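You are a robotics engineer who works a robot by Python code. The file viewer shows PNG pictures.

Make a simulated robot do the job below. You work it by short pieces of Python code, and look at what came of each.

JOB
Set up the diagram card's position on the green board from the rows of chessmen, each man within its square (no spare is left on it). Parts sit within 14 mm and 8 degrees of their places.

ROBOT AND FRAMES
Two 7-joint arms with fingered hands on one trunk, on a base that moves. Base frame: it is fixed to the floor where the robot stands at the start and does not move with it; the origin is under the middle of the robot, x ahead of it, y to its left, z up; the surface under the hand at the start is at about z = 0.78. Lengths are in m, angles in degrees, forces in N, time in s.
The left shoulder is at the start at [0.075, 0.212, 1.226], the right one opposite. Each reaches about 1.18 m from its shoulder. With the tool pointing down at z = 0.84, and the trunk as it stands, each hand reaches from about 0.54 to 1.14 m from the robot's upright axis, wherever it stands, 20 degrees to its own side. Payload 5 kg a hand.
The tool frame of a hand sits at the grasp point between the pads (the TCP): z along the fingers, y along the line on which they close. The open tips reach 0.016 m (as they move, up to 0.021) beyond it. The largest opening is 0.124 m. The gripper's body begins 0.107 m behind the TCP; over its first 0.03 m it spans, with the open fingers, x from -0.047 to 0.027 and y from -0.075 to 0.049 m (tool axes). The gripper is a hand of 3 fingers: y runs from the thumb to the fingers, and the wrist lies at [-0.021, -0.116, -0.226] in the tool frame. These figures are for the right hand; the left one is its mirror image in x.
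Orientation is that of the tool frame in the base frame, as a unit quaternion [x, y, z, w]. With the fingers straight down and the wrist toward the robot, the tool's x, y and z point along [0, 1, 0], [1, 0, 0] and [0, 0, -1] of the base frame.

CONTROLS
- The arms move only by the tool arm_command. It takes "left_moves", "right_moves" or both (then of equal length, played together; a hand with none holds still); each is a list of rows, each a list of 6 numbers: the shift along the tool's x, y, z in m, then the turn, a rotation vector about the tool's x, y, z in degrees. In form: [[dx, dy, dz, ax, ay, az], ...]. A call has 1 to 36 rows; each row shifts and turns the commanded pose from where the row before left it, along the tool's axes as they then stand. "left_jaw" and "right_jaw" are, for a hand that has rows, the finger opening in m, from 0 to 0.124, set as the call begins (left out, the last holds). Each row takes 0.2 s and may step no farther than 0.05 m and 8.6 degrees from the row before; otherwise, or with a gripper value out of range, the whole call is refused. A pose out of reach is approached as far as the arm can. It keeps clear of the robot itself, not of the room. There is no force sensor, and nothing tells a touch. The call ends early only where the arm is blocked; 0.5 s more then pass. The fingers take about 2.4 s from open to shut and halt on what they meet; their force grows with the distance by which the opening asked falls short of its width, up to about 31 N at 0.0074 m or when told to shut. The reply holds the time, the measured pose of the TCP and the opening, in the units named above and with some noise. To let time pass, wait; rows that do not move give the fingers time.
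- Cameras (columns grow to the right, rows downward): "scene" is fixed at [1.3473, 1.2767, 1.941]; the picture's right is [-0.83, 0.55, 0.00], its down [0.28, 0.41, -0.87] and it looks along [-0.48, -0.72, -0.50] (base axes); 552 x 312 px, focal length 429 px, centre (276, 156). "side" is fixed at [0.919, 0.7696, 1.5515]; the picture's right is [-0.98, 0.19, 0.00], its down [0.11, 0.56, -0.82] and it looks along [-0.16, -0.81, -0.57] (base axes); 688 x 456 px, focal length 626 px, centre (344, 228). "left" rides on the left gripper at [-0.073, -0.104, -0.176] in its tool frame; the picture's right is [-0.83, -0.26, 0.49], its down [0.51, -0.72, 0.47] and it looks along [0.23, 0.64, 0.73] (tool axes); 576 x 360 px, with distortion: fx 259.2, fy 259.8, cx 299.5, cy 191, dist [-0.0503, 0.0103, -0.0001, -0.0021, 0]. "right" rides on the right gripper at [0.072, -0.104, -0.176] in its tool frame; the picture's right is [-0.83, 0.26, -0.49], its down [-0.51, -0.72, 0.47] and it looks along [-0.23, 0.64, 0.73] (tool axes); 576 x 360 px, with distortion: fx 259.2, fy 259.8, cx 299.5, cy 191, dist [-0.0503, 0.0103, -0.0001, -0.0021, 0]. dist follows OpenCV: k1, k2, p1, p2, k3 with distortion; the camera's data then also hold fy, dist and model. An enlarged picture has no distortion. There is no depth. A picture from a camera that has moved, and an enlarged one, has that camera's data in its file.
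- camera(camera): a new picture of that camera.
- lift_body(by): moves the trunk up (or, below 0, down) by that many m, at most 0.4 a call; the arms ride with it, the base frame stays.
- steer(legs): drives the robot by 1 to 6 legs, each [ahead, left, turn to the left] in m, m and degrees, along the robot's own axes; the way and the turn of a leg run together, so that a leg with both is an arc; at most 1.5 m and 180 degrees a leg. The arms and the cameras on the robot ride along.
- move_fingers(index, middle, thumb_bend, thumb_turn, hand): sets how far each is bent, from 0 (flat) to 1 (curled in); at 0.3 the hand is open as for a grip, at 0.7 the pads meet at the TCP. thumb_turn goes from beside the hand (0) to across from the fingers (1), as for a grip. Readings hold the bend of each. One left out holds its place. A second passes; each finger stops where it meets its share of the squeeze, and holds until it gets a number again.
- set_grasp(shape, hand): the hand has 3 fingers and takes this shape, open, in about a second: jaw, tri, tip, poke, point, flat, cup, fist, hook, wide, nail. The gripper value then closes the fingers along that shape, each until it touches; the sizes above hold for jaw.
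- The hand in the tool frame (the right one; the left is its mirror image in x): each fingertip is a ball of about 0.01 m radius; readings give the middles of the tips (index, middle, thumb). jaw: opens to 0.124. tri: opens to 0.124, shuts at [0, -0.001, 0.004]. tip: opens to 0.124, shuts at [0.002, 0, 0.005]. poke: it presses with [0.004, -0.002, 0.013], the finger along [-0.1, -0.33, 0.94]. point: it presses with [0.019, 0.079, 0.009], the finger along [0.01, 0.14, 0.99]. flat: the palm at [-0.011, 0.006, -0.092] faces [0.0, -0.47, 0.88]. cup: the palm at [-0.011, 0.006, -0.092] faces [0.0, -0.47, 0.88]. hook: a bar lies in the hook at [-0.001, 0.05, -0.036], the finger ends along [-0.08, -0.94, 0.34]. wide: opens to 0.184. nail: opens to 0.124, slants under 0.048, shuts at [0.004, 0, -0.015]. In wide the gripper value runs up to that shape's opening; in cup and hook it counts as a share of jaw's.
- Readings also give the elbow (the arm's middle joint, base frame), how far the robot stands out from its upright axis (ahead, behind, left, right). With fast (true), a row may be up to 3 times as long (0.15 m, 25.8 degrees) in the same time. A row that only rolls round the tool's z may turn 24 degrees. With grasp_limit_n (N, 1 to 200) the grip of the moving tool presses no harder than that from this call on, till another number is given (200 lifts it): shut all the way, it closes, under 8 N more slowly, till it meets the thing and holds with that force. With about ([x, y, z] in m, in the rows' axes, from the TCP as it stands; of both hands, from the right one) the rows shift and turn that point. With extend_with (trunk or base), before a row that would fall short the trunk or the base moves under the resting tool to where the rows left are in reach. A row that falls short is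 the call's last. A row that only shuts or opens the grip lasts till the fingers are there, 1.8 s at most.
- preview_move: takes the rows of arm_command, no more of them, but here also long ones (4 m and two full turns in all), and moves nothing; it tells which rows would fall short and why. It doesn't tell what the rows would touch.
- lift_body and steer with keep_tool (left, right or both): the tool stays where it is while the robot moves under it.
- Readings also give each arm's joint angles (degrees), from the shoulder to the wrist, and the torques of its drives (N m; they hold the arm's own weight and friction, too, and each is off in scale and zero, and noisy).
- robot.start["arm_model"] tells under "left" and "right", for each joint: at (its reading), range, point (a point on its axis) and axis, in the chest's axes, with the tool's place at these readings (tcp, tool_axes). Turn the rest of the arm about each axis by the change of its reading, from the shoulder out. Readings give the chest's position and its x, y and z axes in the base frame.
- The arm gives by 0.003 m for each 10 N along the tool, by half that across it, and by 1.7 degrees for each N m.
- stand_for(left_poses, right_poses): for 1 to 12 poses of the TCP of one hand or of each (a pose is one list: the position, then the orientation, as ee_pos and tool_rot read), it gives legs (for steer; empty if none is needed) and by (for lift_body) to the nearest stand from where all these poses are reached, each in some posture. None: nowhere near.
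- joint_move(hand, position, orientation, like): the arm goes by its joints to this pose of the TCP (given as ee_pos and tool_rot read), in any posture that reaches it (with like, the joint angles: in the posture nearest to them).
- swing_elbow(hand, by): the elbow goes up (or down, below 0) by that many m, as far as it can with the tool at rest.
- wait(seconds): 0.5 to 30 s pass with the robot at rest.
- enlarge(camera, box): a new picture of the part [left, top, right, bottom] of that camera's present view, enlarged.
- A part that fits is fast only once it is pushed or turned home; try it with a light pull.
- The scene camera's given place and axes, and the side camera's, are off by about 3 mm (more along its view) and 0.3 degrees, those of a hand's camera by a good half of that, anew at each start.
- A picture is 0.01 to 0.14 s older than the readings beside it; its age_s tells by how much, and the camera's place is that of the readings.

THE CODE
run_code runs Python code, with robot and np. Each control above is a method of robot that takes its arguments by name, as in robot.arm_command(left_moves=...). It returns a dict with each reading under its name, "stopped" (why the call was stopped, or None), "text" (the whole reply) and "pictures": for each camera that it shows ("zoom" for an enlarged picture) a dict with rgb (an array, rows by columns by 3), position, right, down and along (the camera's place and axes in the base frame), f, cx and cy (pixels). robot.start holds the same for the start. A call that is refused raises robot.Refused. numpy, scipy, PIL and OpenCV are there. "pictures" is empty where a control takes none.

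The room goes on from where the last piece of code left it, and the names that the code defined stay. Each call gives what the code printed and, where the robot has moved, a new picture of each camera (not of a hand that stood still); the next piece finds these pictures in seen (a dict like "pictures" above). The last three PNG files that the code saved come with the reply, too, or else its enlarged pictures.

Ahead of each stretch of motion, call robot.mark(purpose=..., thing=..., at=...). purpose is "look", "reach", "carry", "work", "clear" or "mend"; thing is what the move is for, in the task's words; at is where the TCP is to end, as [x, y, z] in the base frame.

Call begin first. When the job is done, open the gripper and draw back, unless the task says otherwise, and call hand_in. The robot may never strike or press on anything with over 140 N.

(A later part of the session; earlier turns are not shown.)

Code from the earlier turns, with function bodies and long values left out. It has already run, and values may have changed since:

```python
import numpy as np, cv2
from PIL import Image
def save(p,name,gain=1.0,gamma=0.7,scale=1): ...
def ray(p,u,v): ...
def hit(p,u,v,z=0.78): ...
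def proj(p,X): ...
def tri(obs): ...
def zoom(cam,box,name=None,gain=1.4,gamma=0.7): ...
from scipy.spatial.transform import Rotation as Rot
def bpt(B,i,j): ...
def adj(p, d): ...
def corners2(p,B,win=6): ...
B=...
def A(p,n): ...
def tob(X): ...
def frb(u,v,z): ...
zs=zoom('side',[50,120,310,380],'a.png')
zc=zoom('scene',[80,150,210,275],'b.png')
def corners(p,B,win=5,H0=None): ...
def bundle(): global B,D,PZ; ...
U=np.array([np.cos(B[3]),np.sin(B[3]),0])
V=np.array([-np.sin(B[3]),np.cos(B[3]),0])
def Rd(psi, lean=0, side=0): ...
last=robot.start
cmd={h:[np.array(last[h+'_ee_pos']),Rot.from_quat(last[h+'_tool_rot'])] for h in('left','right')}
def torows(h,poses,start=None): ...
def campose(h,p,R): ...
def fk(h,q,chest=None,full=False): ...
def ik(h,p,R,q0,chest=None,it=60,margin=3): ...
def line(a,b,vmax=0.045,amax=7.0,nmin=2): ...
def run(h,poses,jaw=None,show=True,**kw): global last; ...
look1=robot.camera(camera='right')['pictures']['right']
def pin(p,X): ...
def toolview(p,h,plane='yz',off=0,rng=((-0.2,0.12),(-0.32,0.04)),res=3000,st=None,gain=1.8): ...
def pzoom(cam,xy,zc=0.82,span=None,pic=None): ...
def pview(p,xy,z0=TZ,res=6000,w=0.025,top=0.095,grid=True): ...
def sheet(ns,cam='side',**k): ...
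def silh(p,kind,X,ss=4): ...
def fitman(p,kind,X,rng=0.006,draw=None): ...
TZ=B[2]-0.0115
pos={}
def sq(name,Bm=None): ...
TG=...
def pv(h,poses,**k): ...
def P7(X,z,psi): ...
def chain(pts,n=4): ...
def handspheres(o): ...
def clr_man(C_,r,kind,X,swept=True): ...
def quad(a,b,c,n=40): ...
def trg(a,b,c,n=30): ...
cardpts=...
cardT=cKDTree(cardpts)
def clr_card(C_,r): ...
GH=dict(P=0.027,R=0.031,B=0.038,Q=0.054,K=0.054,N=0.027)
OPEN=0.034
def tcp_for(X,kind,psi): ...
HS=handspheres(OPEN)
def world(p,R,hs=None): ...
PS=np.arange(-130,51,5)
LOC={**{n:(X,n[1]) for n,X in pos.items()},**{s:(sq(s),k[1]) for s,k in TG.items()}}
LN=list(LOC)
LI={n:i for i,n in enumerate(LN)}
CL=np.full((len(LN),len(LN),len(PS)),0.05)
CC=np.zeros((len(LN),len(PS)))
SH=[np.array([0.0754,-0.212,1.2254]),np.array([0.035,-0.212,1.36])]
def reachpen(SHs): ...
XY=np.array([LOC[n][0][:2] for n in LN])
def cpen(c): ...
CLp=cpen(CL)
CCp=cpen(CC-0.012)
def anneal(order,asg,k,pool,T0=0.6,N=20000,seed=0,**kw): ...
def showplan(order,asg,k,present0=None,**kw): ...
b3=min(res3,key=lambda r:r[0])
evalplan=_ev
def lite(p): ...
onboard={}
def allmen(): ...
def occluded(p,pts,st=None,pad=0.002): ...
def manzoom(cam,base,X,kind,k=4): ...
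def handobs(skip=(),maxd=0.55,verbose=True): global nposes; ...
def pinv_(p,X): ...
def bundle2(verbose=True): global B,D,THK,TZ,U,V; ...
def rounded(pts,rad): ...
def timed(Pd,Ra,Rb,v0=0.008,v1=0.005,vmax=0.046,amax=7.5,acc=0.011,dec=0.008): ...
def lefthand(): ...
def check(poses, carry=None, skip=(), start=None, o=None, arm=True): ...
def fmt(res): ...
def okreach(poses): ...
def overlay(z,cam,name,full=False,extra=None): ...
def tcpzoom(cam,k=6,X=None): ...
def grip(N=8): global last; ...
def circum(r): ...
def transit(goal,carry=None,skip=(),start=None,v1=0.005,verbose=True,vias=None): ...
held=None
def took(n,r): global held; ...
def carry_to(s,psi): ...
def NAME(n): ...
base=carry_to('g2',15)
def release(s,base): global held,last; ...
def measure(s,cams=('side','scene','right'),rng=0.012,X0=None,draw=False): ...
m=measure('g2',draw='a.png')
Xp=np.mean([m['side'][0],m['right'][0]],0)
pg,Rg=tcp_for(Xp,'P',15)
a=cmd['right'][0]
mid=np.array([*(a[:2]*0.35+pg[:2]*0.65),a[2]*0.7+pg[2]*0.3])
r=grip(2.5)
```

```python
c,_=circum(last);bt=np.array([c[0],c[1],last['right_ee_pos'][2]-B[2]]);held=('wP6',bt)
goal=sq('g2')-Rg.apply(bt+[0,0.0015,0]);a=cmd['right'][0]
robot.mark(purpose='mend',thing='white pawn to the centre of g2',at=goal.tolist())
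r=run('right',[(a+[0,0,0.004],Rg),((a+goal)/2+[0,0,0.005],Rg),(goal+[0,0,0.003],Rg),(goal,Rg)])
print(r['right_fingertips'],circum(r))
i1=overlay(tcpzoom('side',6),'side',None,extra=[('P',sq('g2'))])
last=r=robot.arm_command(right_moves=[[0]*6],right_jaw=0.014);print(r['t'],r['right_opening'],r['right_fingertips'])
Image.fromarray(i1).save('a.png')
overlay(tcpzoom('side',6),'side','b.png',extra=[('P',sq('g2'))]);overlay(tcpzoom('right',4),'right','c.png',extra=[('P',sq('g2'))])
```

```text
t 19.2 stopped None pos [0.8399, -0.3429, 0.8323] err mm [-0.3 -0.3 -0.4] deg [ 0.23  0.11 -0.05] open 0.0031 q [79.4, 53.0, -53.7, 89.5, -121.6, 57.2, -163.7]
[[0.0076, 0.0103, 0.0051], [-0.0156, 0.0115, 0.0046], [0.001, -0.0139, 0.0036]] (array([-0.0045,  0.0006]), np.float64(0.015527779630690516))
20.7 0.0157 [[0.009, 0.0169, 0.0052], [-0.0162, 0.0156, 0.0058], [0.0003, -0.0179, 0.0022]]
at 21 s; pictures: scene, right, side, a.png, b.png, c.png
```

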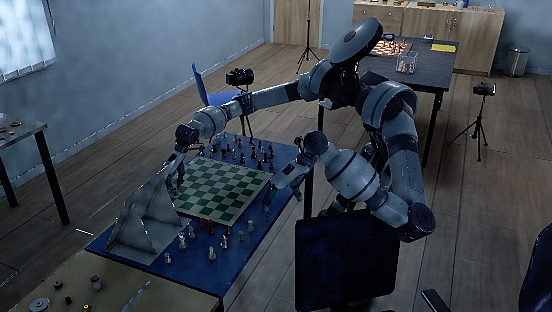

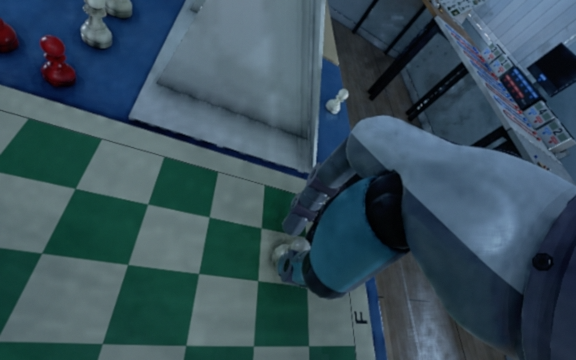

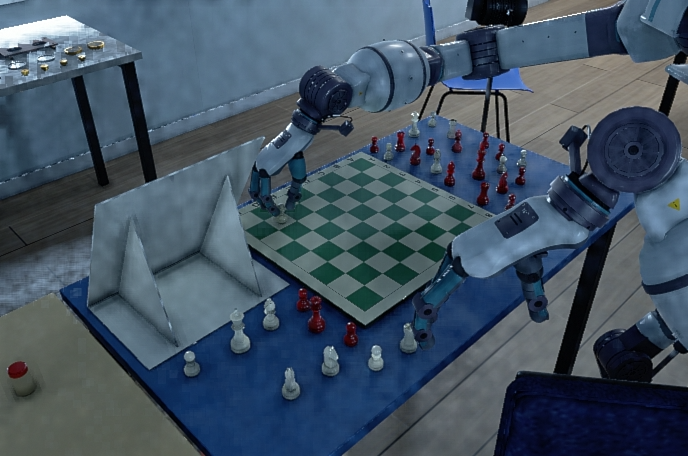

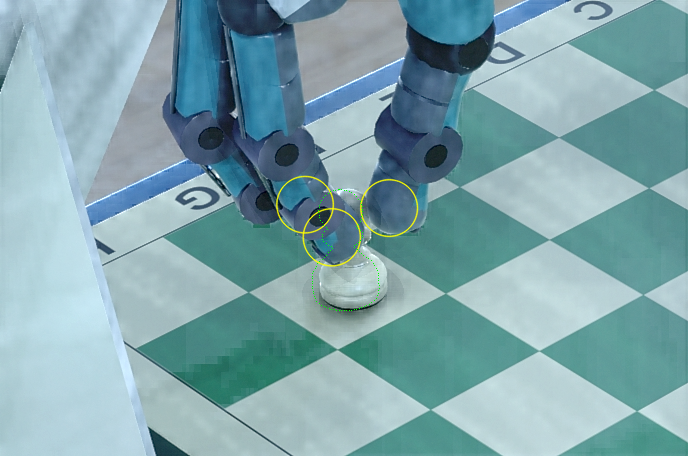

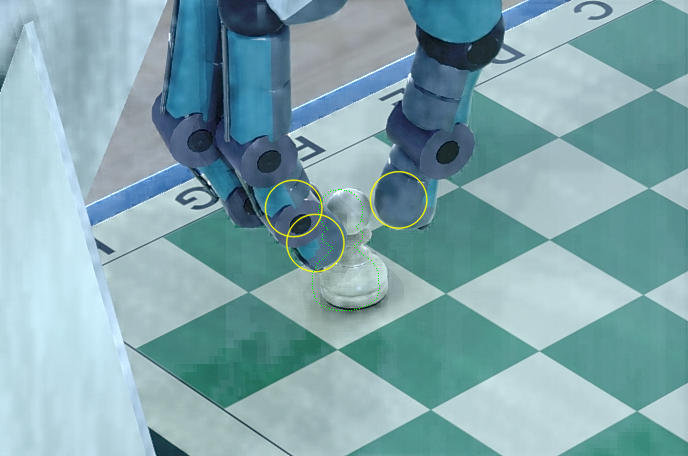

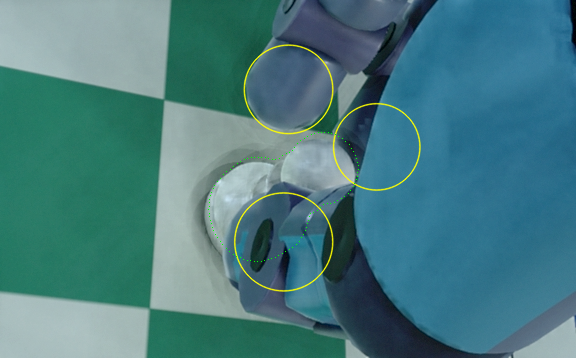

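```python
m=measure('g2',rng=0.006);onboard['g2']=m['side'][0];held=None
GH.update(P=0.0335,R=0.041,B=0.044,Q=0.056,K=0.058,N=0.027);OFF=np.array([-0.0045,0.0003,0.005])
def tables():
    global CL,CC,CLp,CCp,XY,LOC
    for n,X in pos.items(): LOC[n]=(X,n[1])
    for s,k in TG.items(): LOC[s]=(onboard.get(s,sq(s)),k[1])
    CL=np.full((len(LN),len(LN),len(PS)),0.05);CC=np.zeros((len(LN),len(PS)))
    for a,(X,k) in LOC.items():
        for m,psi in enumerate(PS):
            p,R=tcp_for(X,k,psi);Cs,r=world(p,R)
            CC[LI[a],m]=min(clr_card(Cs+[0,0,dz],r) for dz in(0,0.04,0.08,0.12))
            for b,(Y,kb) in LOC.items():
                if a!=b and np.linalg.norm((X-Y)[:2])<0.14: CL[LI[a],LI[b],m]=min(0.05,clr_man(Cs,r,kb,Y))
    CLp=cpen(CL);CCp=cpen(CC-0.012);XY=np.array([LOC[n][0][:2] for n in LN])
def mkRP(SHs,far=('wP5','wK','wN2','wP6')):
    R_=reachpen(SHs)
    for n,ps in dict(rN1=-108,rN2=-47,wN1=16,wN2=-4).items(): R_[:,LI[n]]+=np.where(abs(PS-ps)>7,50,0.01*abs(PS-ps))
    R_[:,LI['g5']]+=0.002*abs(PS+57);R_[:,LI['f6']]+=0.002*abs(PS+57)
    for n in far: R_[1,LI[n]]+=50
    return R_
tables();RP=mkRP(SH)
order=[s for s in b3[1] if s!='g2'];asg={s:n for s,n in b3[2].items() if s!='g2'}
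def kw(): return dict(present0=list(pos)+list(onboard),start=(cmd['right'][0][:2],np.degrees(np.arctan2(*cmd['right'][1].apply([0,1,0])[1::-1]))))
res4=[anneal(order,asg,9,list(pos),N=12000,seed=s,T0=(0.15,0.3,0.6)[s],**kw()) for s in range(3)]
print([round(r[0],2) for r in res4])
b4=min(res4,key=lambda r:r[0]);PSI=showplan(*b4[1:],**kw())
```

```text
g2 side off u,v mm -3.2 1.0 score 0.60
  g2 scene off u,v mm -3.3 1.7 score 0.67
  g2 right off u,v mm -1.3 0.9 score 0.68
[np.float64(19.91), np.float64(19.87), np.float64(19.91)]
cost 19.87 lift before step 2
0 wK 15 clr 27 card 47 reach 0.01 -> g1 -5 clr 22 card 83 reach 0.01
1 wN2 -5 clr 24 card 144 reach 0.01 -> g5 -5 clr 50 card 63 reach 0.11
2 rQ -5 clr 20 card 85 reach 0.00 -> d7 -5 clr 50 card 230 reach 0.01
3 rP4 0 clr 20 card 640 reach 0.04 -> f7 -5 clr 37 card 134 reach 0.01
4 rP8 -5 clr 17 card 133 reach 0.00 -> g6 20 clr 16 card 78 reach 0.02
5 wR2 -15 clr 17 card 205 reach 0.01 -> e1 -35 clr 50 card 151 reach 0.00
6 wQ -45 clr 50 card 563 reach 0.01 -> b3 -45 clr 50 card 281 reach 0.00
7 wP2 -65 clr 21 card 614 reach 0.00 -> a3 -65 clr 28 card 293 reach 0.01
8 rP2 -65 clr 17 card 477 reach 0.00 -> a7 -90 clr 39 card 304 reach 0.03
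9 rR2 -100 clr 17 card 368 reach 0.07 -> c8 -100 clr 43 card 236 reach 0.04
10 wP3 -115 clr 18 card 494 reach 0.18 -> d4 -110 clr 34 card 104 reach 0.05
11 rN1 -115 clr 14 card 371 reach 0.11 -> f6 -95 clr 15 card 77 reach 0.12
12 wB1 -100 clr 18 card 379 reach 0.03 -> b2 -100 clr 17 card 215 reach 0.03
13 rP1 -100 clr 21 card 368 reach 0.03 -> b5 -100 clr 34 card 209 reach 0.04
14 rB2 -100 clr 41 card 356 reach 0.03 -> d6 -100 clr 17 card 134 reach 0.04
15 rK -115 clr 43 card 429 reach 0.03 -> g8 -65 clr 28 card 142 reach 0.03
16 rP7 -65 clr 48 card 28 reach 0.03 -> h5 -60 clr 21 card 30 reach 0.02
17 wP7 -60 clr 19 card 187 reach 0.04 -> f4 -50 clr 24 card 97 reach 0.01
18 wP1 -50 clr 30 card 409 reach 0.00 -> h3 -35 clr 37 card 14 reach 0.01
at 21 s; pictures: 411_zoom.png, 413_zoom.png, 415_zoom.png
```

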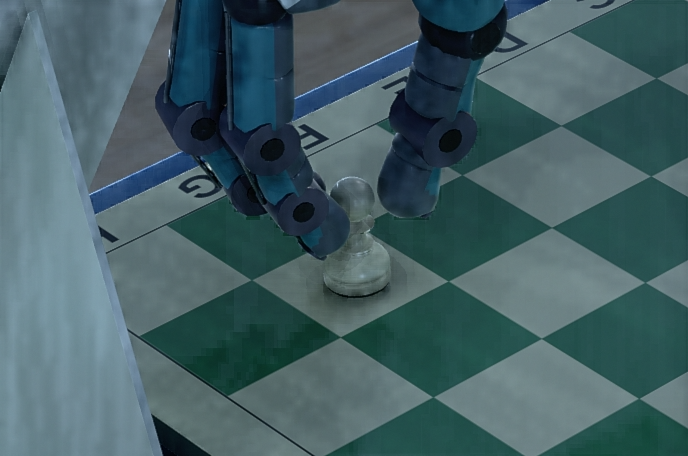

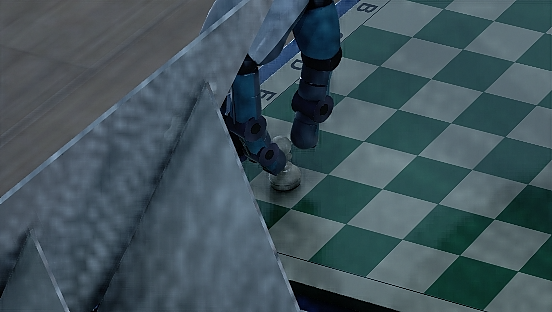

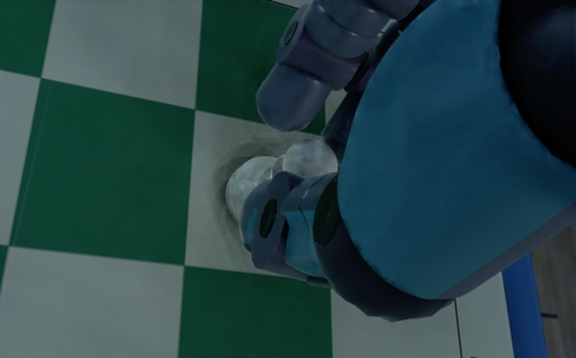

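```python
def reach(n,psi,jaw=None):
    pg,Rg=tcp_for(pos[n],n[1],psi);pg=pg-[0,0,0.0003]
    ps=transit((pg,Rg))
    robot.mark(purpose='reach',thing=NAME(n),at=pg.tolist())
    r=run('right',ps,jaw=jaw);return r
r=reach('wK',15,jaw=OPEN)
def intool(n):
    # where the man stands in the tool frame, seen by the hand camera
    base=A(robot.camera(camera='right')['pictures']['right'],'right');z=manzoom('right',base,pos[n],n[1],k=3)
    Xf,s,uv,hc=fitman(A(z,'right'),n[1],pos[n],rng=0.005)
    t=Rot.from_quat(last['right_tool_rot']).inv().apply(Xf-np.array(last['right_ee_pos']))
    print(n,'in tool mm',np.round(t*1000,1),'vs map',np.round((Xf-pos[n])[:2]*1000,1),'score %.2f'%s);return t,s,z
t,s,z=intool('wK')
i1=overlay(z,'right',None,extra=[('K',pos['wK'])])
assert np.linalg.norm(t[:2]-OFF[:2])<0.004
r=grip(3);print(circum(r))
Image.fromarray(i1).save('a.png')
overlay(tcpzoom('side',5,pos['wK']+[0,0,0.045]),'side','b.png',extra=[('K',pos['wK'])]);overlay(tcpzoom('right',3),'right','c.png',extra=[('K',pos['wK'])])
```

```text
path up 0.06 via [0.11 0.14] rows 19 men 7 ('wK', 17.7) load 1000 card 47 17.3 left 186 arm 36 16.7
t 24.9 stopped None pos [0.9466, 0.0027, 0.8456] err mm [ 0.  -0.2  0.2] deg [ 0.23  0.11 -0.05] open 0.034 q [91.6, 17.6, -61.9, 69.1, -138.7, 64.8, -148.8]
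wK in tool mm [-4.3  2.3 62.8] vs map [1.8 0.8] score 0.68
grip t 26.6 open 0.0089 [[0.0086, 0.0097, 0.0048], [-0.0161, 0.015, 0.0043], [-0.0002, -0.0164, 0.0034]] [0.9464, 0.0024, 0.8453] None
(array([-0.0064,  0.0002]), np.float64(0.017712702598161455))
at 27 s; pictures: scene, right, side, a.png, b.png, c.png
```

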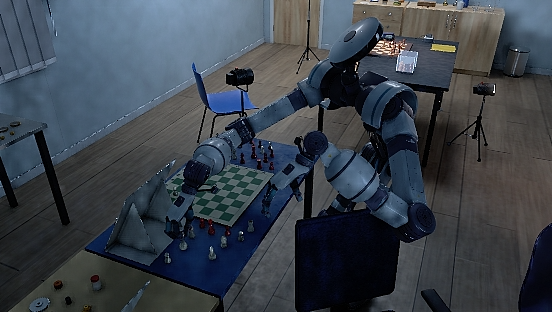

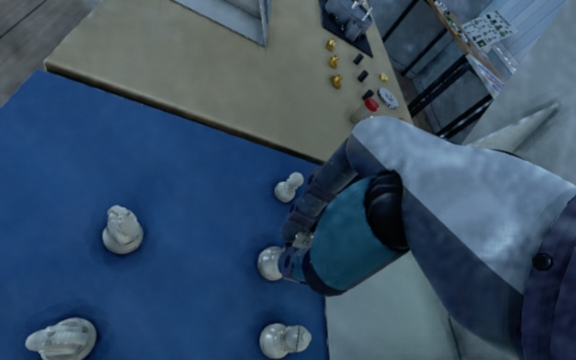

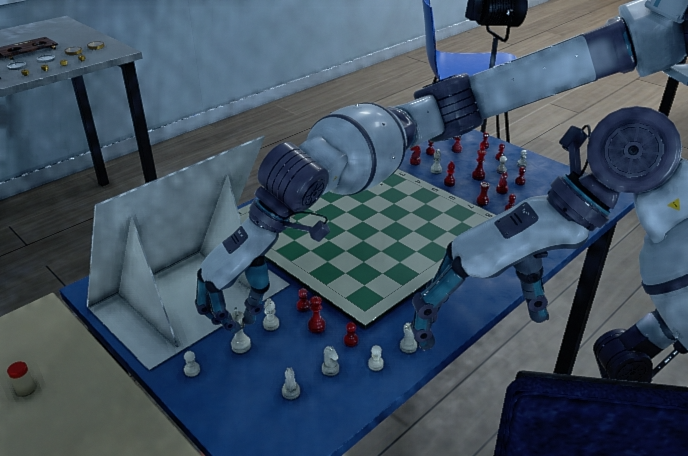

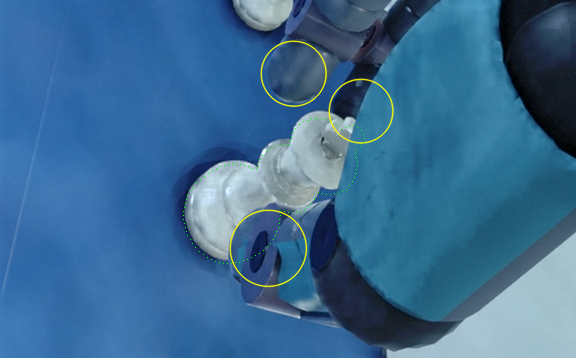

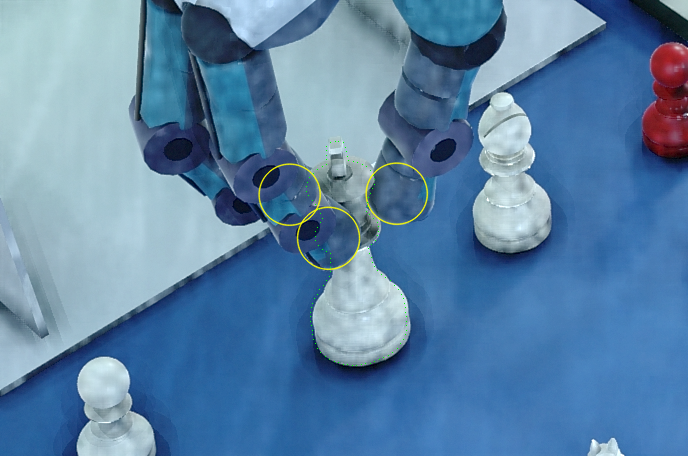

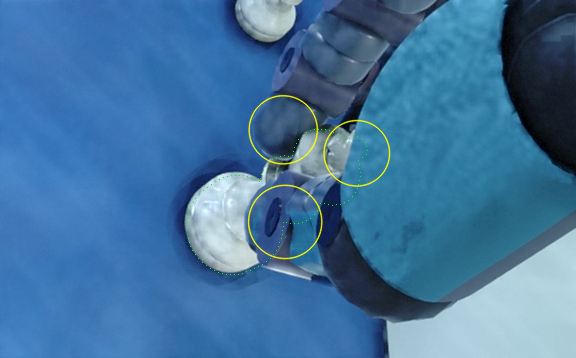

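```python
lastplaced=None
def transit(goal,carry=None,own=(),start=None,v1=0.005,verbose=True,vias=None):
    st=start or cmd['right'];a,Ra=st;b,Rb=goal;own=[n for n in own if n];rest=[n for n in allmen() if n not in own]
    ends=[check([(a+[0,0,dz],Ra) for dz in(0.001,0.04,0.08)],carry,own,st,arm=False),check([(b+[0,0,dz],Rb) for dz in(0.04,0)],carry,own,(b+[0,0,0.08],Rb),arm=False)]
    need={k:min(v,min(e[k][0] for e in ends)-0.0015) for k,v in dict(men=0.016,load=0.016,card=0.04,left=0.04).items()};need['arm']=0.03
    if own:
        e2=[check([(a+[0,0,dz],Ra) for dz in(0.001,0.04,0.08)],None,rest,st,arm=False),check([(b+[0,0,dz],Rb) for dz in(0.04,0)],None,rest,(b+[0,0,0.08],Rb),arm=False)]
        needown=min(0.007,min(e['men'][0] for e in e2)-0.0007)
    opts=[];zlo=max(a[2],b[2])
    vias=vias or [None]+[frb(u,v,0) for u in(0.17,0.11,0.05,0.0) for v in(0.14,0.05,-0.04)]
    for up in(0.06,0.08,0.10,0.12,0.14):
        for via in vias:
          for vert in (0.025,0.04):
            z=zlo+up;pts=[a,[a[0],a[1],z]]+([[via[0],via[1],z]] if via is not None else [])+[[b[0],b[1],z],b]
            L=np.linalg.norm(np.diff(np.array(pts),axis=0),axis=1).sum()
            ra=min(0.055,z-a[2]-vert);rb=min(0.055,z-b[2]-vert)
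            if min(ra,rb)<0.03: continue
            opts.append((L+(0.01 if via is not None else 0)+vert*0.1,pts,[ra]+([0.2] if via is not None else [])+[rb],up,via))
    opts.sort(key=lambda o:o[0])
    for L,pts,rad,up,via in opts:
        ps=timed(rounded(pts,rad),Ra,Rb,v1=v1)
        res=check(ps,carry,own,st,arm=False)
        if all(res[k][0]>=need[k] for k in need):
            oc=check(ps,None,rest,st,arm=False)['men'] if own else (1,None)
            if own and oc[0]<needown: continue
            res=check(ps,carry,own,st)
            if res['arm'][0]<need['arm']: continue
            if len(ps)>36: continue
            if start is None and not okreach(ps): continue
            if verbose: print('path up',up,'via',None if via is None else tob(via)[:2].round(2),'rows',len(ps),fmt(res),'own',round(oc[0]*1000))
            return ps
    raise RuntimeError('no path '+str(need))
def reach(n,psi,jaw=None):
    pg,Rg=tcp_for(pos[n],n[1],psi);pg=pg-[0,0,0.0002]
    ps=transit((pg,Rg),own=[n,lastplaced])
    robot.mark(purpose='reach',thing=NAME(n),at=pg.tolist())
    r=run('right',ps,jaw=jaw);return r
def took(n,r):
    global held
    c,rad=circum(r);print('held at',np.round(c*1000,1),'radius',round(rad*1000,1))
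    if n[1]=='N' or rad>0.0225 or np.linalg.norm(c-OFF[:2])>0.005: c=OFF[:2]
    c=(c+OFF[:2])/2
    held=(n,np.array([c[0],c[1],r['right_ee_pos'][2]-TZ]));pos.pop(n)
def carry_to(s,psi):
    n,bt=held;R=Rd(psi);X=sq(s);goal=X-R.apply(bt)+[0,0,0.0003]
    ps=transit((goal,R),carry=(n[1],bt))
    robot.mark(purpose='carry',thing=NAME(n)+' to '+s,at=goal.tolist())
    r=run('right',ps)
    base=np.array(r['right_ee_pos'])+Rot.from_quat(r['right_tool_rot']).apply(bt)
    print('base off mm',np.round((base-X)*1000,1),r['right_fingertips'],'elbow',r['right_elbow']);return base
took('wK',last)
base=carry_to('g1',-5)
overlay(tcpzoom('side',5,base+[0,0,0.045]),'side','a.png',extra=[('K',base)]);overlay(tcpzoom('right',3),'right','c.png',extra=[('K',base)])
```

```text
held at [-6.4  0.2] radius 17.7
path up 0.08 via [0.11 0.14] rows 20 men 22 ('g2', 19.7) load 23 ('g2', 19.7) card 37 0.0 left 185 arm 36 0.7 own 1000
t 31.0 stopped None pos [0.8705, -0.3835, 0.8557] err mm [-0.5 -0.9 -1.5] deg [-0.24  0.09  0.22] open 0.0075 q [81.4, 50.9, -52.1, 86.9, -133.4, 65.2, -144.4]
base off mm [-0.6 -1.1 -1.2] [[0.0093, 0.0088, 0.0056], [-0.016, 0.0139, 0.0039], [-0.0002, -0.0164, 0.0034]] elbow [0.3455, -0.5659, 1.0486]
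at 31 s; pictures: scene, right, side, a.png, c.png
```

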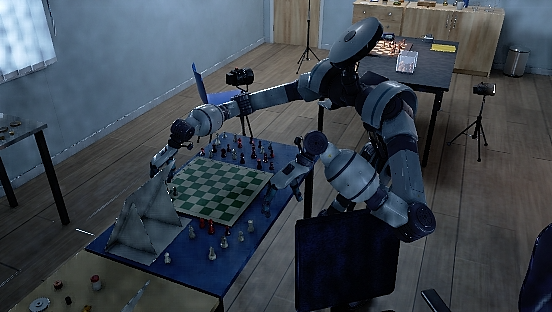

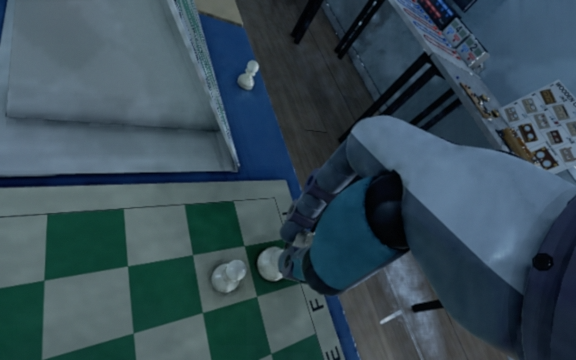

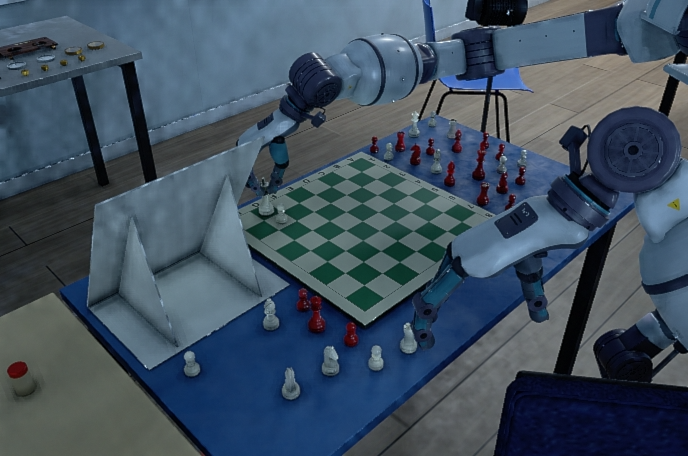

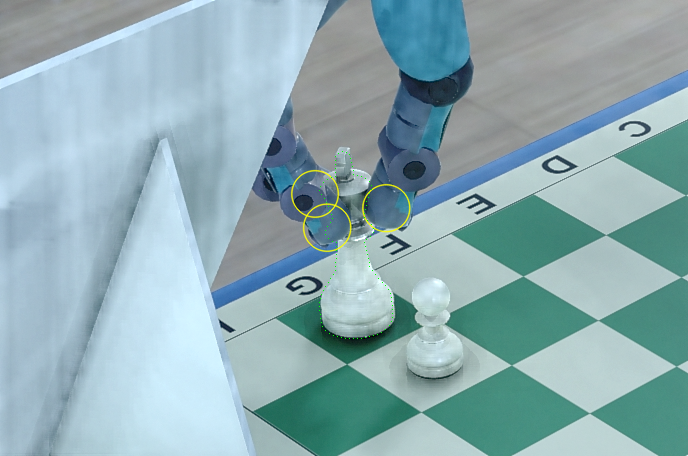

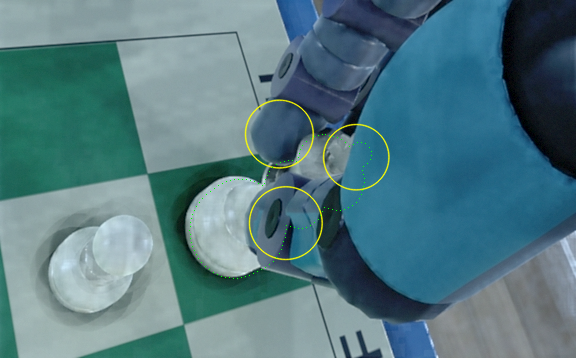

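```python
def release(s,base,show='a.png'):
    global last,held,lastplaced
    robot.mark(purpose='clear',thing=NAME(held[0])+' on '+s,at=[float(x) for x in cmd['right'][0]])
    last=r=robot.arm_command(right_moves=[[0]*6],right_jaw=OPEN)
    print('release t',r['t'],'open',r['right_opening'],r['stopped'])
    held=None;lastplaced=s
    m=measure(s,rng=0.010,draw=show)
    Xs=np.array([v[0] for v in m.values()]);onboard[s]=np.median(Xs,0);onboard[s][2]=B[2]
    return m
m=release('g1',base)
p=handobs();bundle2()
```

```text
release t 32.4 open 0.0327 None
  g1 side off u,v mm 0.9 -1.1 score 0.71
  g1 scene off u,v mm 0.4 -1.2 score 0.35
  g1 right off u,v mm 1.9 -0.4 score 0.61
corners 4 | 
B [ 0.6689 -0.3116  0.7947  0.583   0.05  ] thk 0.0116 sd [0.0012 0.0011 0.0015 0.0012 0.0001] rms 0.34 men moved mm [-1.4 -0.6] 1.8 Dright [ 0.0018 -0.     -0.006  -0.0008  0.0021 -0.0032]
at 32 s; pictures: scene, right, side, a.png
```

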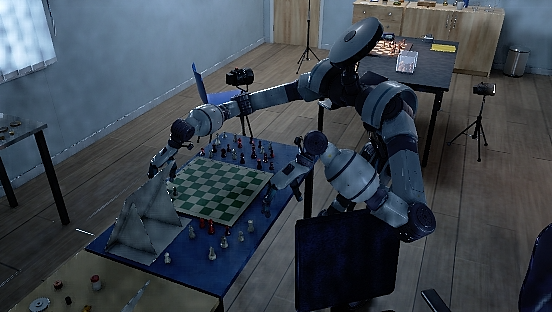

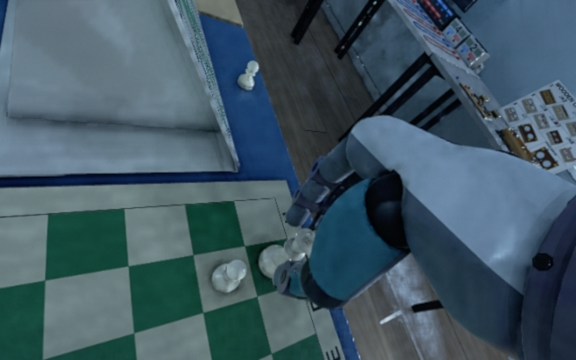

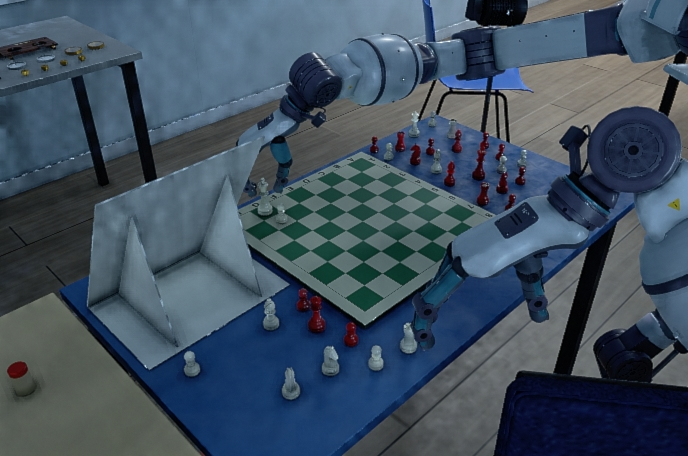

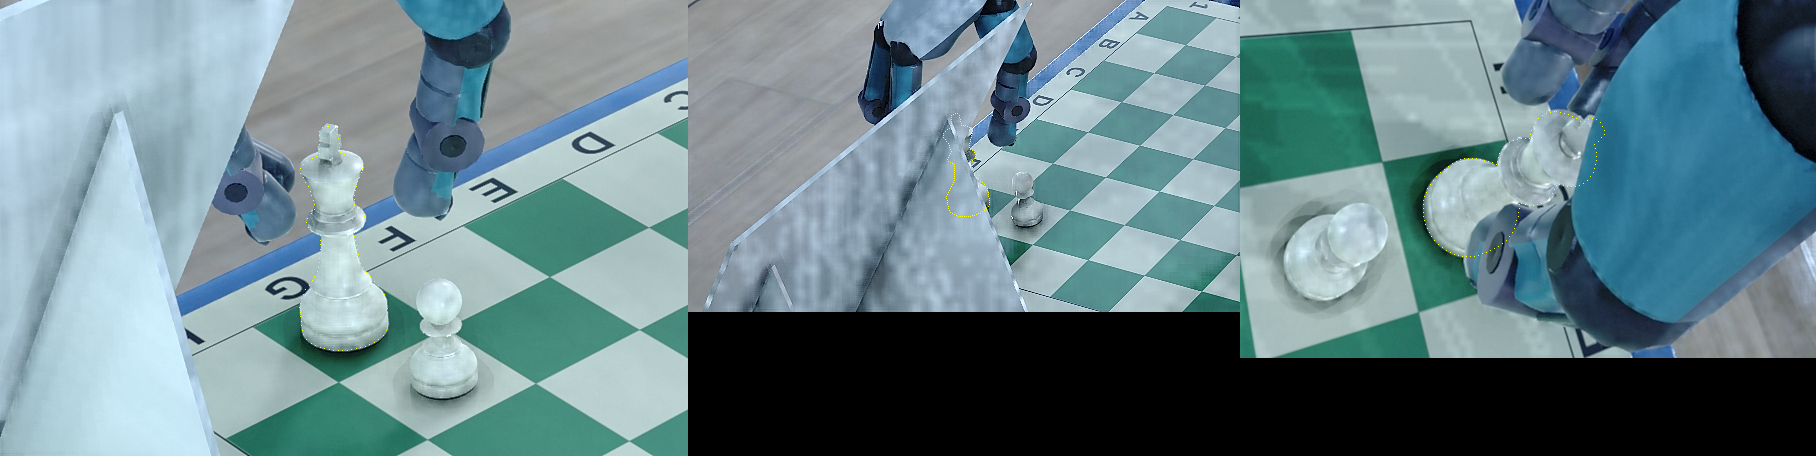

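```python
GH['N']=0.026
r=reach('wN2',-4)
t,s,z=intool('wN2')
i1=overlay(z,'right',None,extra=[('N',pos['wN2'])])
assert np.linalg.norm(t[:2]-OFF[:2])<0.004
r=grip(3);print(circum(r))
Image.fromarray(i1).save('a.png')
overlay(tcpzoom('side',6,pos['wN2']+[0,0,0.03]),'side','b.png',extra=[('N',pos['wN2'])]);overlay(tcpzoom('right',3),'right','c.png',extra=[('N',pos['wN2'])])
```

```text
path up 0.06 via [0.11 0.05] rows 20 men 23 ('wN1', 19.7) load 1000 card 58 left 29 16.7 arm 140 own 5
t 36.8 stopped None pos [0.8741, 0.1194, 0.8142] err mm [-1.6  1.7  0.3] deg [ 0.01  0.16 -0.13] open 0.0326 q [96.8, 11.0, -80.4, 74.6, -146.2, 75.2, -109.1]
wN2 in tool mm [-5.5  1.4 31.1] vs map [-0.6  0.6] score 0.75
grip t 38.5 open 0.0058 [[0.0092, 0.011, 0.0051], [-0.0157, 0.0126, 0.0044], [-0.0003, -0.0139, 0.0037]] [0.8741, 0.1193, 0.8145] None
(array([-0.0039,  0.0017]), np.float64(0.016042906060550016))
at 39 s; pictures: scene, right, side, a.png, b.png, c.png
```

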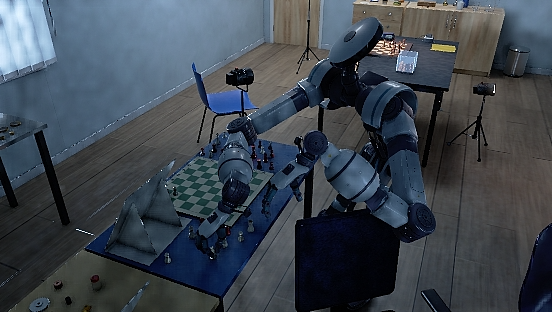

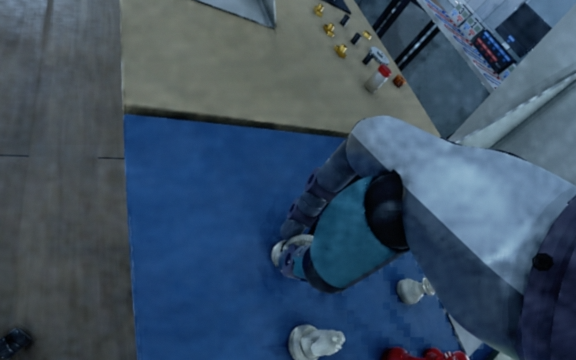

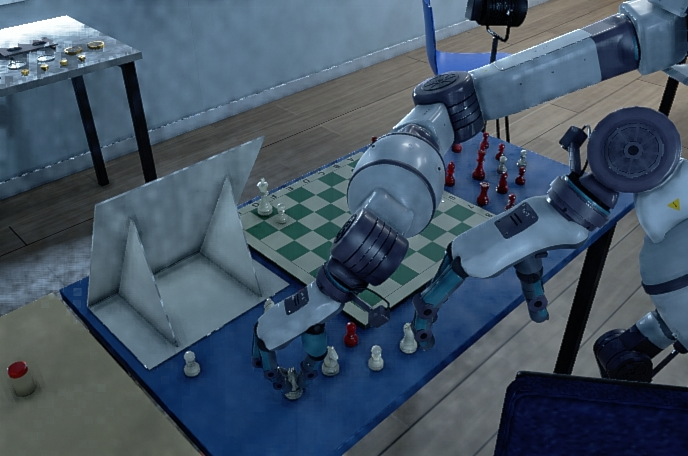

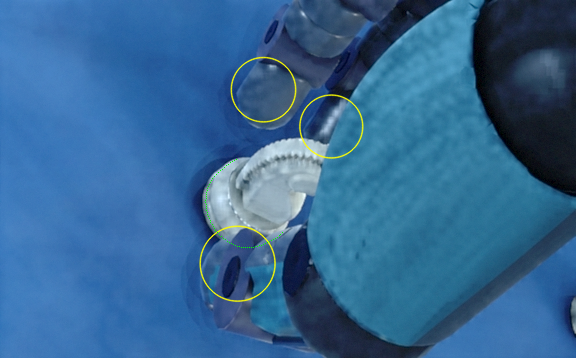

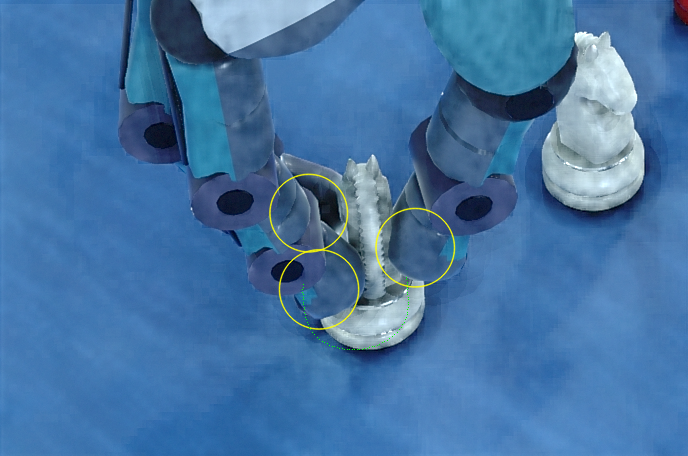

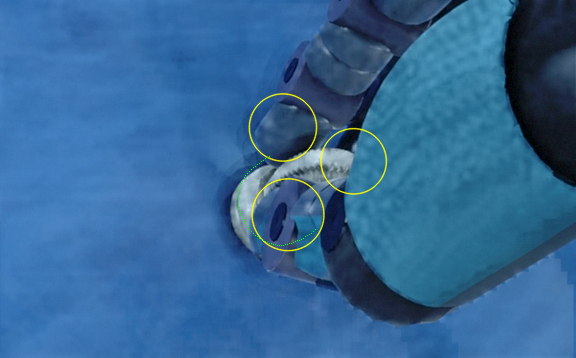

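```python
print('card clearance at g5',CC[LI['g5'],list(PS).index(-55)])
took('wN2',last);held[1][:2]=[-0.005,-0.001]
def carry_to(s,psi):
    n,bt=held;R=Rd(psi);X=sq(s);goal=X-R.apply(bt)+[0,0,0.0007]
    ps=transit((goal,R),carry=(n[1],bt))
    robot.mark(purpose='carry',thing=NAME(n)+' to '+s,at=goal.tolist())
    r=run('right',ps)
    base=np.array(r['right_ee_pos'])+Rot.from_quat(r['right_tool_rot']).apply(bt)
    print('base off mm',np.round((base-X)*1000,1),r['right_fingertips'],'elbow',r['right_elbow']);return base
assert CC[LI['g5'],list(PS).index(-55)]>0.035
base=carry_to('g5',-56.6)
i1=overlay(tcpzoom('side',6,base+[0,0,0.03]),'side','b.png',extra=[('N',base)])
m=release('g5',base)
p=handobs();bundle2()
```

```text
card clearance at g5 0.07765717266685808
held at [-3.9  1.7] radius 16.0
path up 0.08 via None rows 16 men 23 ('wN1', 0.0) load 20 ('rQ', 6.7) card 55 left 30 2.3 arm 110 own 1000
t 42.1 stopped None pos [0.7644, -0.2186, 0.8247] err mm [ 0.1  1.4 -2.1] deg [-0.24  0.41  0.06] open 0.0059 q [102.1, 41.4, -89.6, 101.8, -136.6, 100.1, -63.0]
base off mm [-0.1  1.2 -1.4] [[0.0092, 0.011, 0.0051], [-0.0157, 0.0126, 0.0044], [-0.0003, -0.0139, 0.0037]] elbow [0.4422, -0.5039, 1.1179]
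release t 43.6 open 0.032 None
  g5 side off u,v mm -2.1 -0.1 score 0.87
  g5 scene off u,v mm -2.3 -0.1 score 0.90
  g5 right off u,v mm 0.3 1.9 score 0.69
corners 0 | rP7 [0.8 2.6] 0.90
B [ 0.671  -0.311   0.7941  0.5834  0.05  ] thk 0.0116 sd [0.0006 0.0005 0.0015 0.0012 0.0001] rms 0.35 men moved mm [2.1 0.6] 2.3 Dright [ 0.0021 -0.0013 -0.0044 -0.0001  0.0013 -0.0029]
at 44 s; pictures: scene, right, side, b.png, a.png
```

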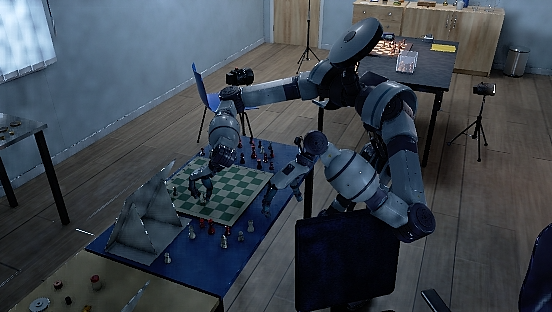

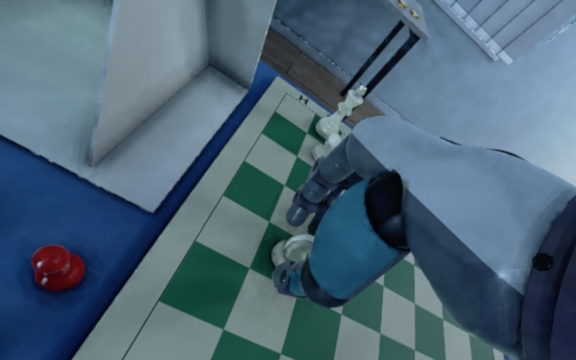

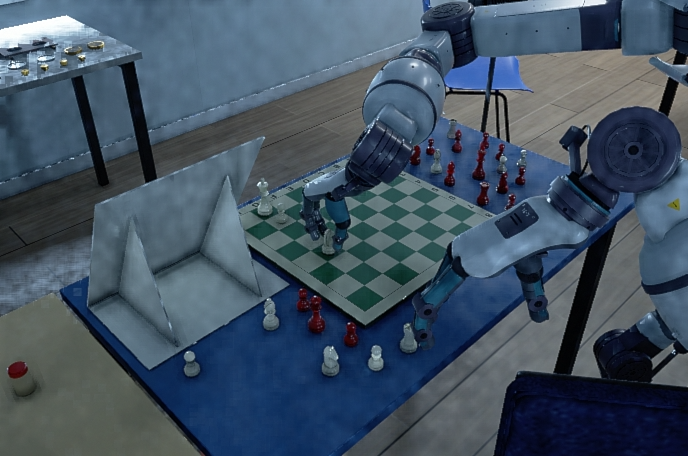

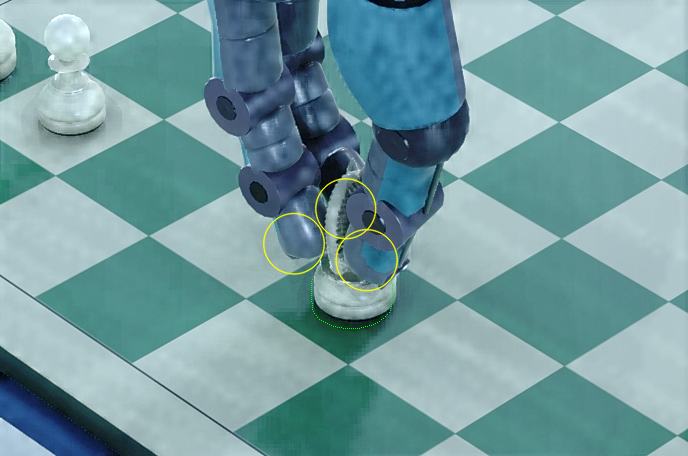

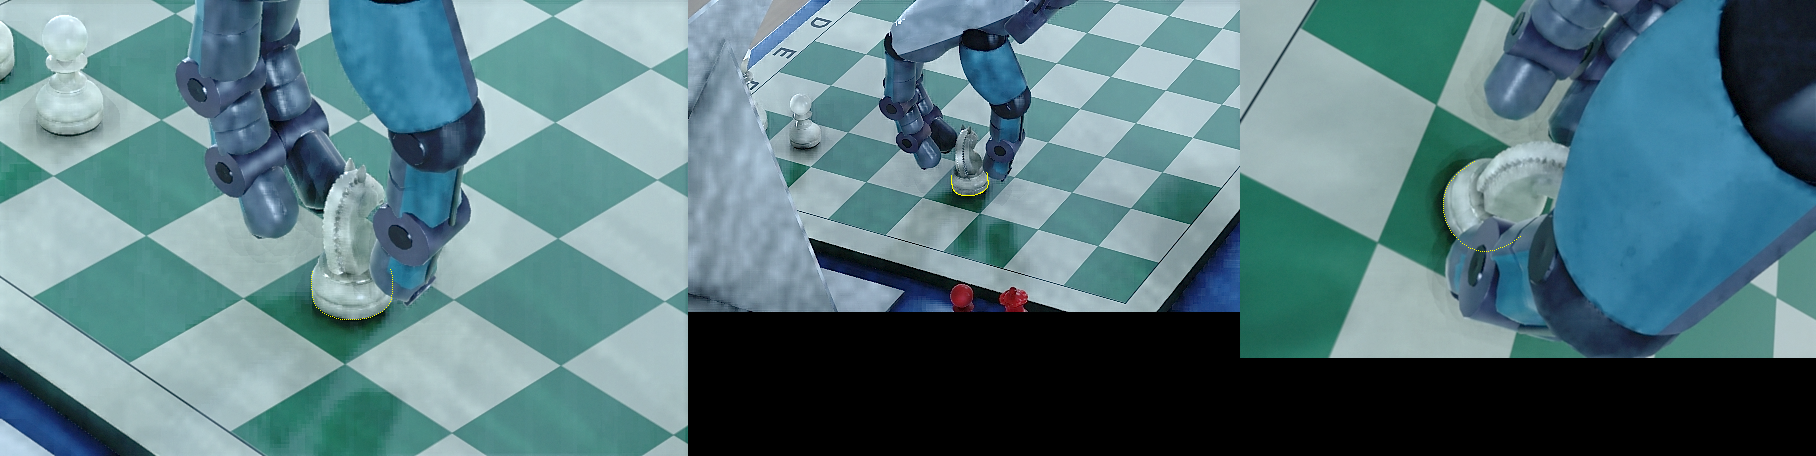

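```python
U=np.array([np.cos(B[3]),np.sin(B[3]),0]);V=np.array([-np.sin(B[3]),np.cos(B[3]),0])
boff={'g2':(-0.003,0.001),'g1':(0.001,-0.001),'g5':(-0.002,0.0)}
def sync():
    global U,V
    U=np.array([np.cos(B[3]),np.sin(B[3]),0]);V=np.array([-np.sin(B[3]),np.cos(B[3]),0])
    for s,(a,b) in boff.items(): onboard[s]=sq(s)+a*U+b*V
sync()
zsA=A(zs,'side');zcA=A(zc,'scene');l1=A(look1,'right')
print('TR',tob(tri([(zsA,464,28),(zcA,353,21),(l1,25,233)])[0]),'BR',tob(tri([(l1,245,260),(A(p,'right'),247,89)])[0]),'TL',tob(tri([(zsA,167,149),(zcA,230,120),(l1,58,28)])[0]))
def drawcard(p,cam,k=2):
    im=cv2.resize((np.clip(p['rgb']/255*1.5,0,1)**0.7*255).astype(np.uint8),None,fx=k,fy=k);pa=A(p,cam)
    X=cardpts[::3];d=X-pa['position'];X=X[d@pa['along']/np.linalg.norm(d,axis=1)>0.55]
    for u,v in proj(pa,X): cv2.circle(im,(int((u+.5)*k),int((v+.5)*k)),1,(255,255,0),-1)
    return im
Image.fromarray(drawcard(p,'right')).save('a.png');Image.fromarray(drawcard(look1,'right')).save('b.png')
for psi in range(-50,-15,5):
    pp,R=tcp_for(sq('h3'),'P',psi);out=[]
    for dz in(0,0.03,0.06):
        Cs,r=world(pp+[0,0,dz],R);c=cardT.query(Cs)[0]-r;out.append((round(c.min()*1000),HS[c.argmin(),:3].round(3).tolist()))
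    print(psi,out)
```

```text
TR [0.2415 0.0004 1.0804] BR [ 0.2458 -0.1683  0.7831] TL [0.5414 0.0052 1.0827]
-50 [(26, [0.014, 0.05, -0.042]), (17, [0.072, -0.104, -0.176]), (2, [0.072, -0.104, -0.176])]
-45 [(22, [0.014, 0.05, -0.042]), (22, [0.072, -0.104, -0.176]), (7, [0.072, -0.104, -0.176])]
-40 [(18, [0.014, 0.05, -0.042]), (22, [0.012, 0.045, -0.027]), (15, [0.072, -0.104, -0.176])]
-35 [(14, [0.014, 0.05, -0.042]), (18, [0.013, 0.047, -0.034]), (23, [0.011, 0.041, -0.011])]
-30 [(11, [0.014, 0.05, -0.042]), (14, [0.013, 0.047, -0.034]), (19, [0.011, 0.041, -0.011])]
-25 [(8, [0.014, 0.05, -0.042]), (11, [0.013, 0.047, -0.034]), (16, [0.012, 0.043, -0.019])]
-20 [(6, [0.014, 0.05, -0.042]), (7, [0.014, 0.05, -0.042]), (13, [0.012, 0.043, -0.019])]
at 44 s; pictures: a.png, b.png
```

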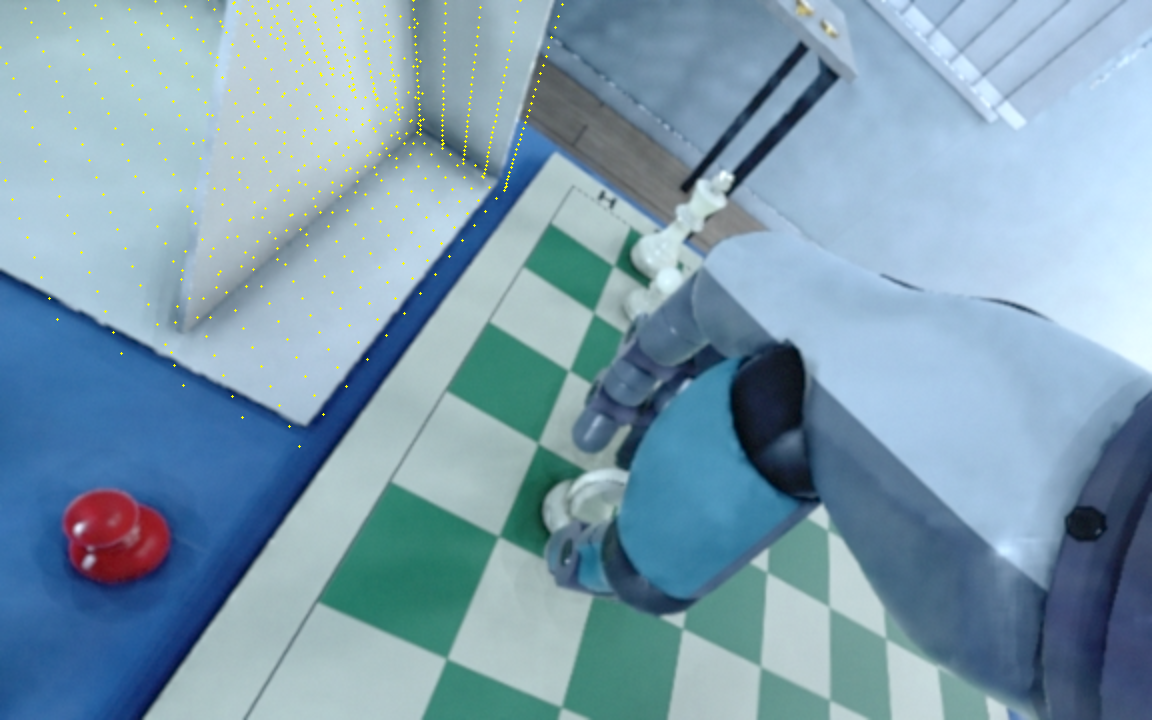

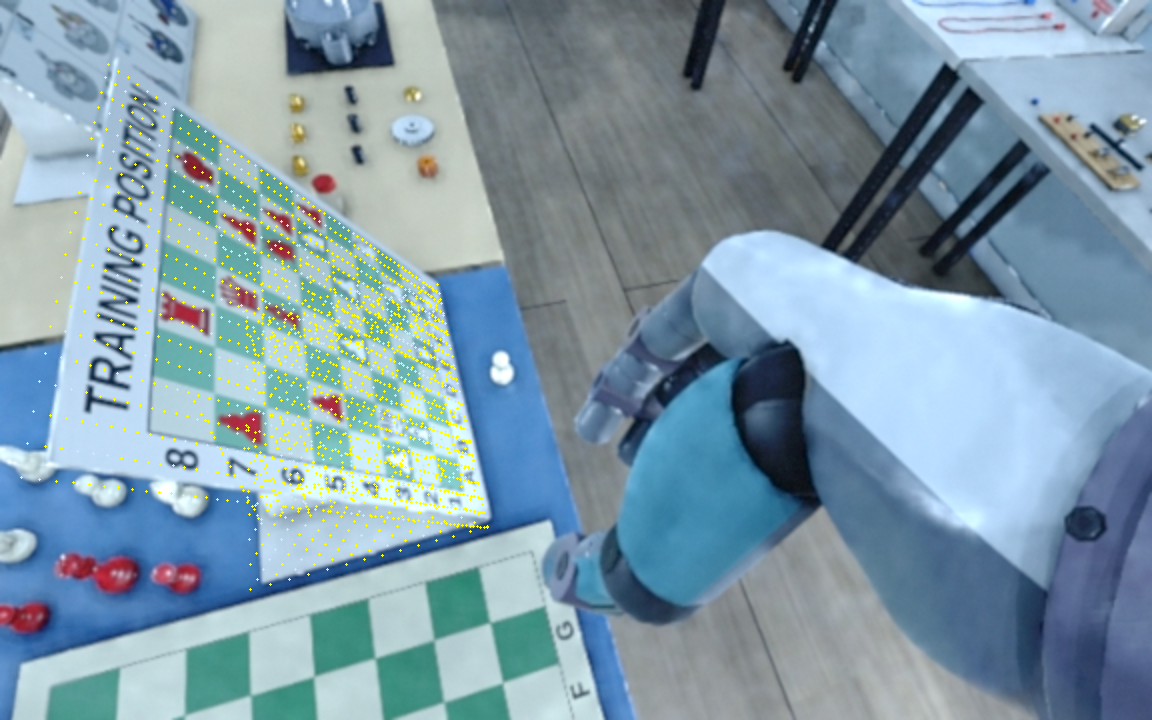

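```python
def retable(SHs):
    global RP,CCp
    sync();tables();CCp=cpen(CC-0.008);RP=mkRP(SHs)
retable(SH)
order=[s for s in b4[1] if s not in onboard];asg={s:b4[2][s] for s in order}
_ev=evalplan
def evalplan(order,asg,k,**kw_):
    r=_ev(order,asg,k,**kw_)
    if not kw_.get('back') and (k<1 or TG[order[k-1]][1]!='P'): r+=1
    return r
res5=[anneal(order,asg,2,list(pos),N=14000,seed=s,T0=(0.15,0.3,0.5)[s],**kw()) for s in range(3)]
evalplan=_ev
print([round(r[0],2) for r in res5])
b5=min(res5,key=lambda r:r[0]);PSI=showplan(*b5[1:],**kw())
```

```text
[np.float64(13.04), np.float64(12.96), np.float64(13.22)]
cost 12.96 lift before step 2
0 rQ -40 clr 17 card 74 reach 0.02 -> d7 -40 clr 50 card 233 reach 0.01
1 wP2 -40 clr 27 card 659 reach 0.02 -> a3 -40 clr 50 card 341 reach 0.00
2 wQ -40 clr 50 card 573 reach 0.01 -> b3 -40 clr 40 card 292 reach 0.00
3 rP2 -35 clr 14 card 535 reach 0.01 -> f7 -20 clr 34 card 134 reach 0.00
4 rP8 -10 clr 20 card 131 reach 0.00 -> g6 20 clr 17 card 77 reach 0.02
5 wR2 -15 clr 17 card 205 reach 0.01 -> e1 -50 clr 50 card 122 reach 0.01
6 rP1 -95 clr 19 card 368 reach 0.03 -> b5 -95 clr 32 card 213 reach 0.03
7 rP4 -125 clr 17 card 536 reach 0.03 -> a7 -115 clr 24 card 273 reach 0.05
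8 wP3 -115 clr 18 card 494 reach 0.18 -> d4 -110 clr 34 card 104 reach 0.05
9 wB1 -115 clr 17 card 376 reach 0.04 -> b2 -115 clr 26 card 206 reach 0.04
10 rN1 -115 clr 14 card 371 reach 0.11 -> f6 -95 clr 14 card 77 reach 0.12
11 rB2 -95 clr 44 card 360 reach 0.03 -> d6 -100 clr 17 card 133 reach 0.04
12 rR2 -100 clr 17 card 367 reach 0.07 -> c8 -100 clr 43 card 235 reach 0.04
13 rK -110 clr 40 card 430 reach 0.05 -> g8 -60 clr 30 card 139 reach 0.03
14 wP7 -60 clr 19 card 187 reach 0.04 -> f4 -50 clr 22 card 96 reach 0.01
15 wP1 -50 clr 30 card 408 reach 0.00 -> h3 -35 clr 37 card 14 reach 0.01
16 rP7 -40 clr 32 card 27 reach 0.02 -> h5 -55 clr 26 card 26 reach 0.02
at 44 s; pictures: none, as the robot has not moved
```

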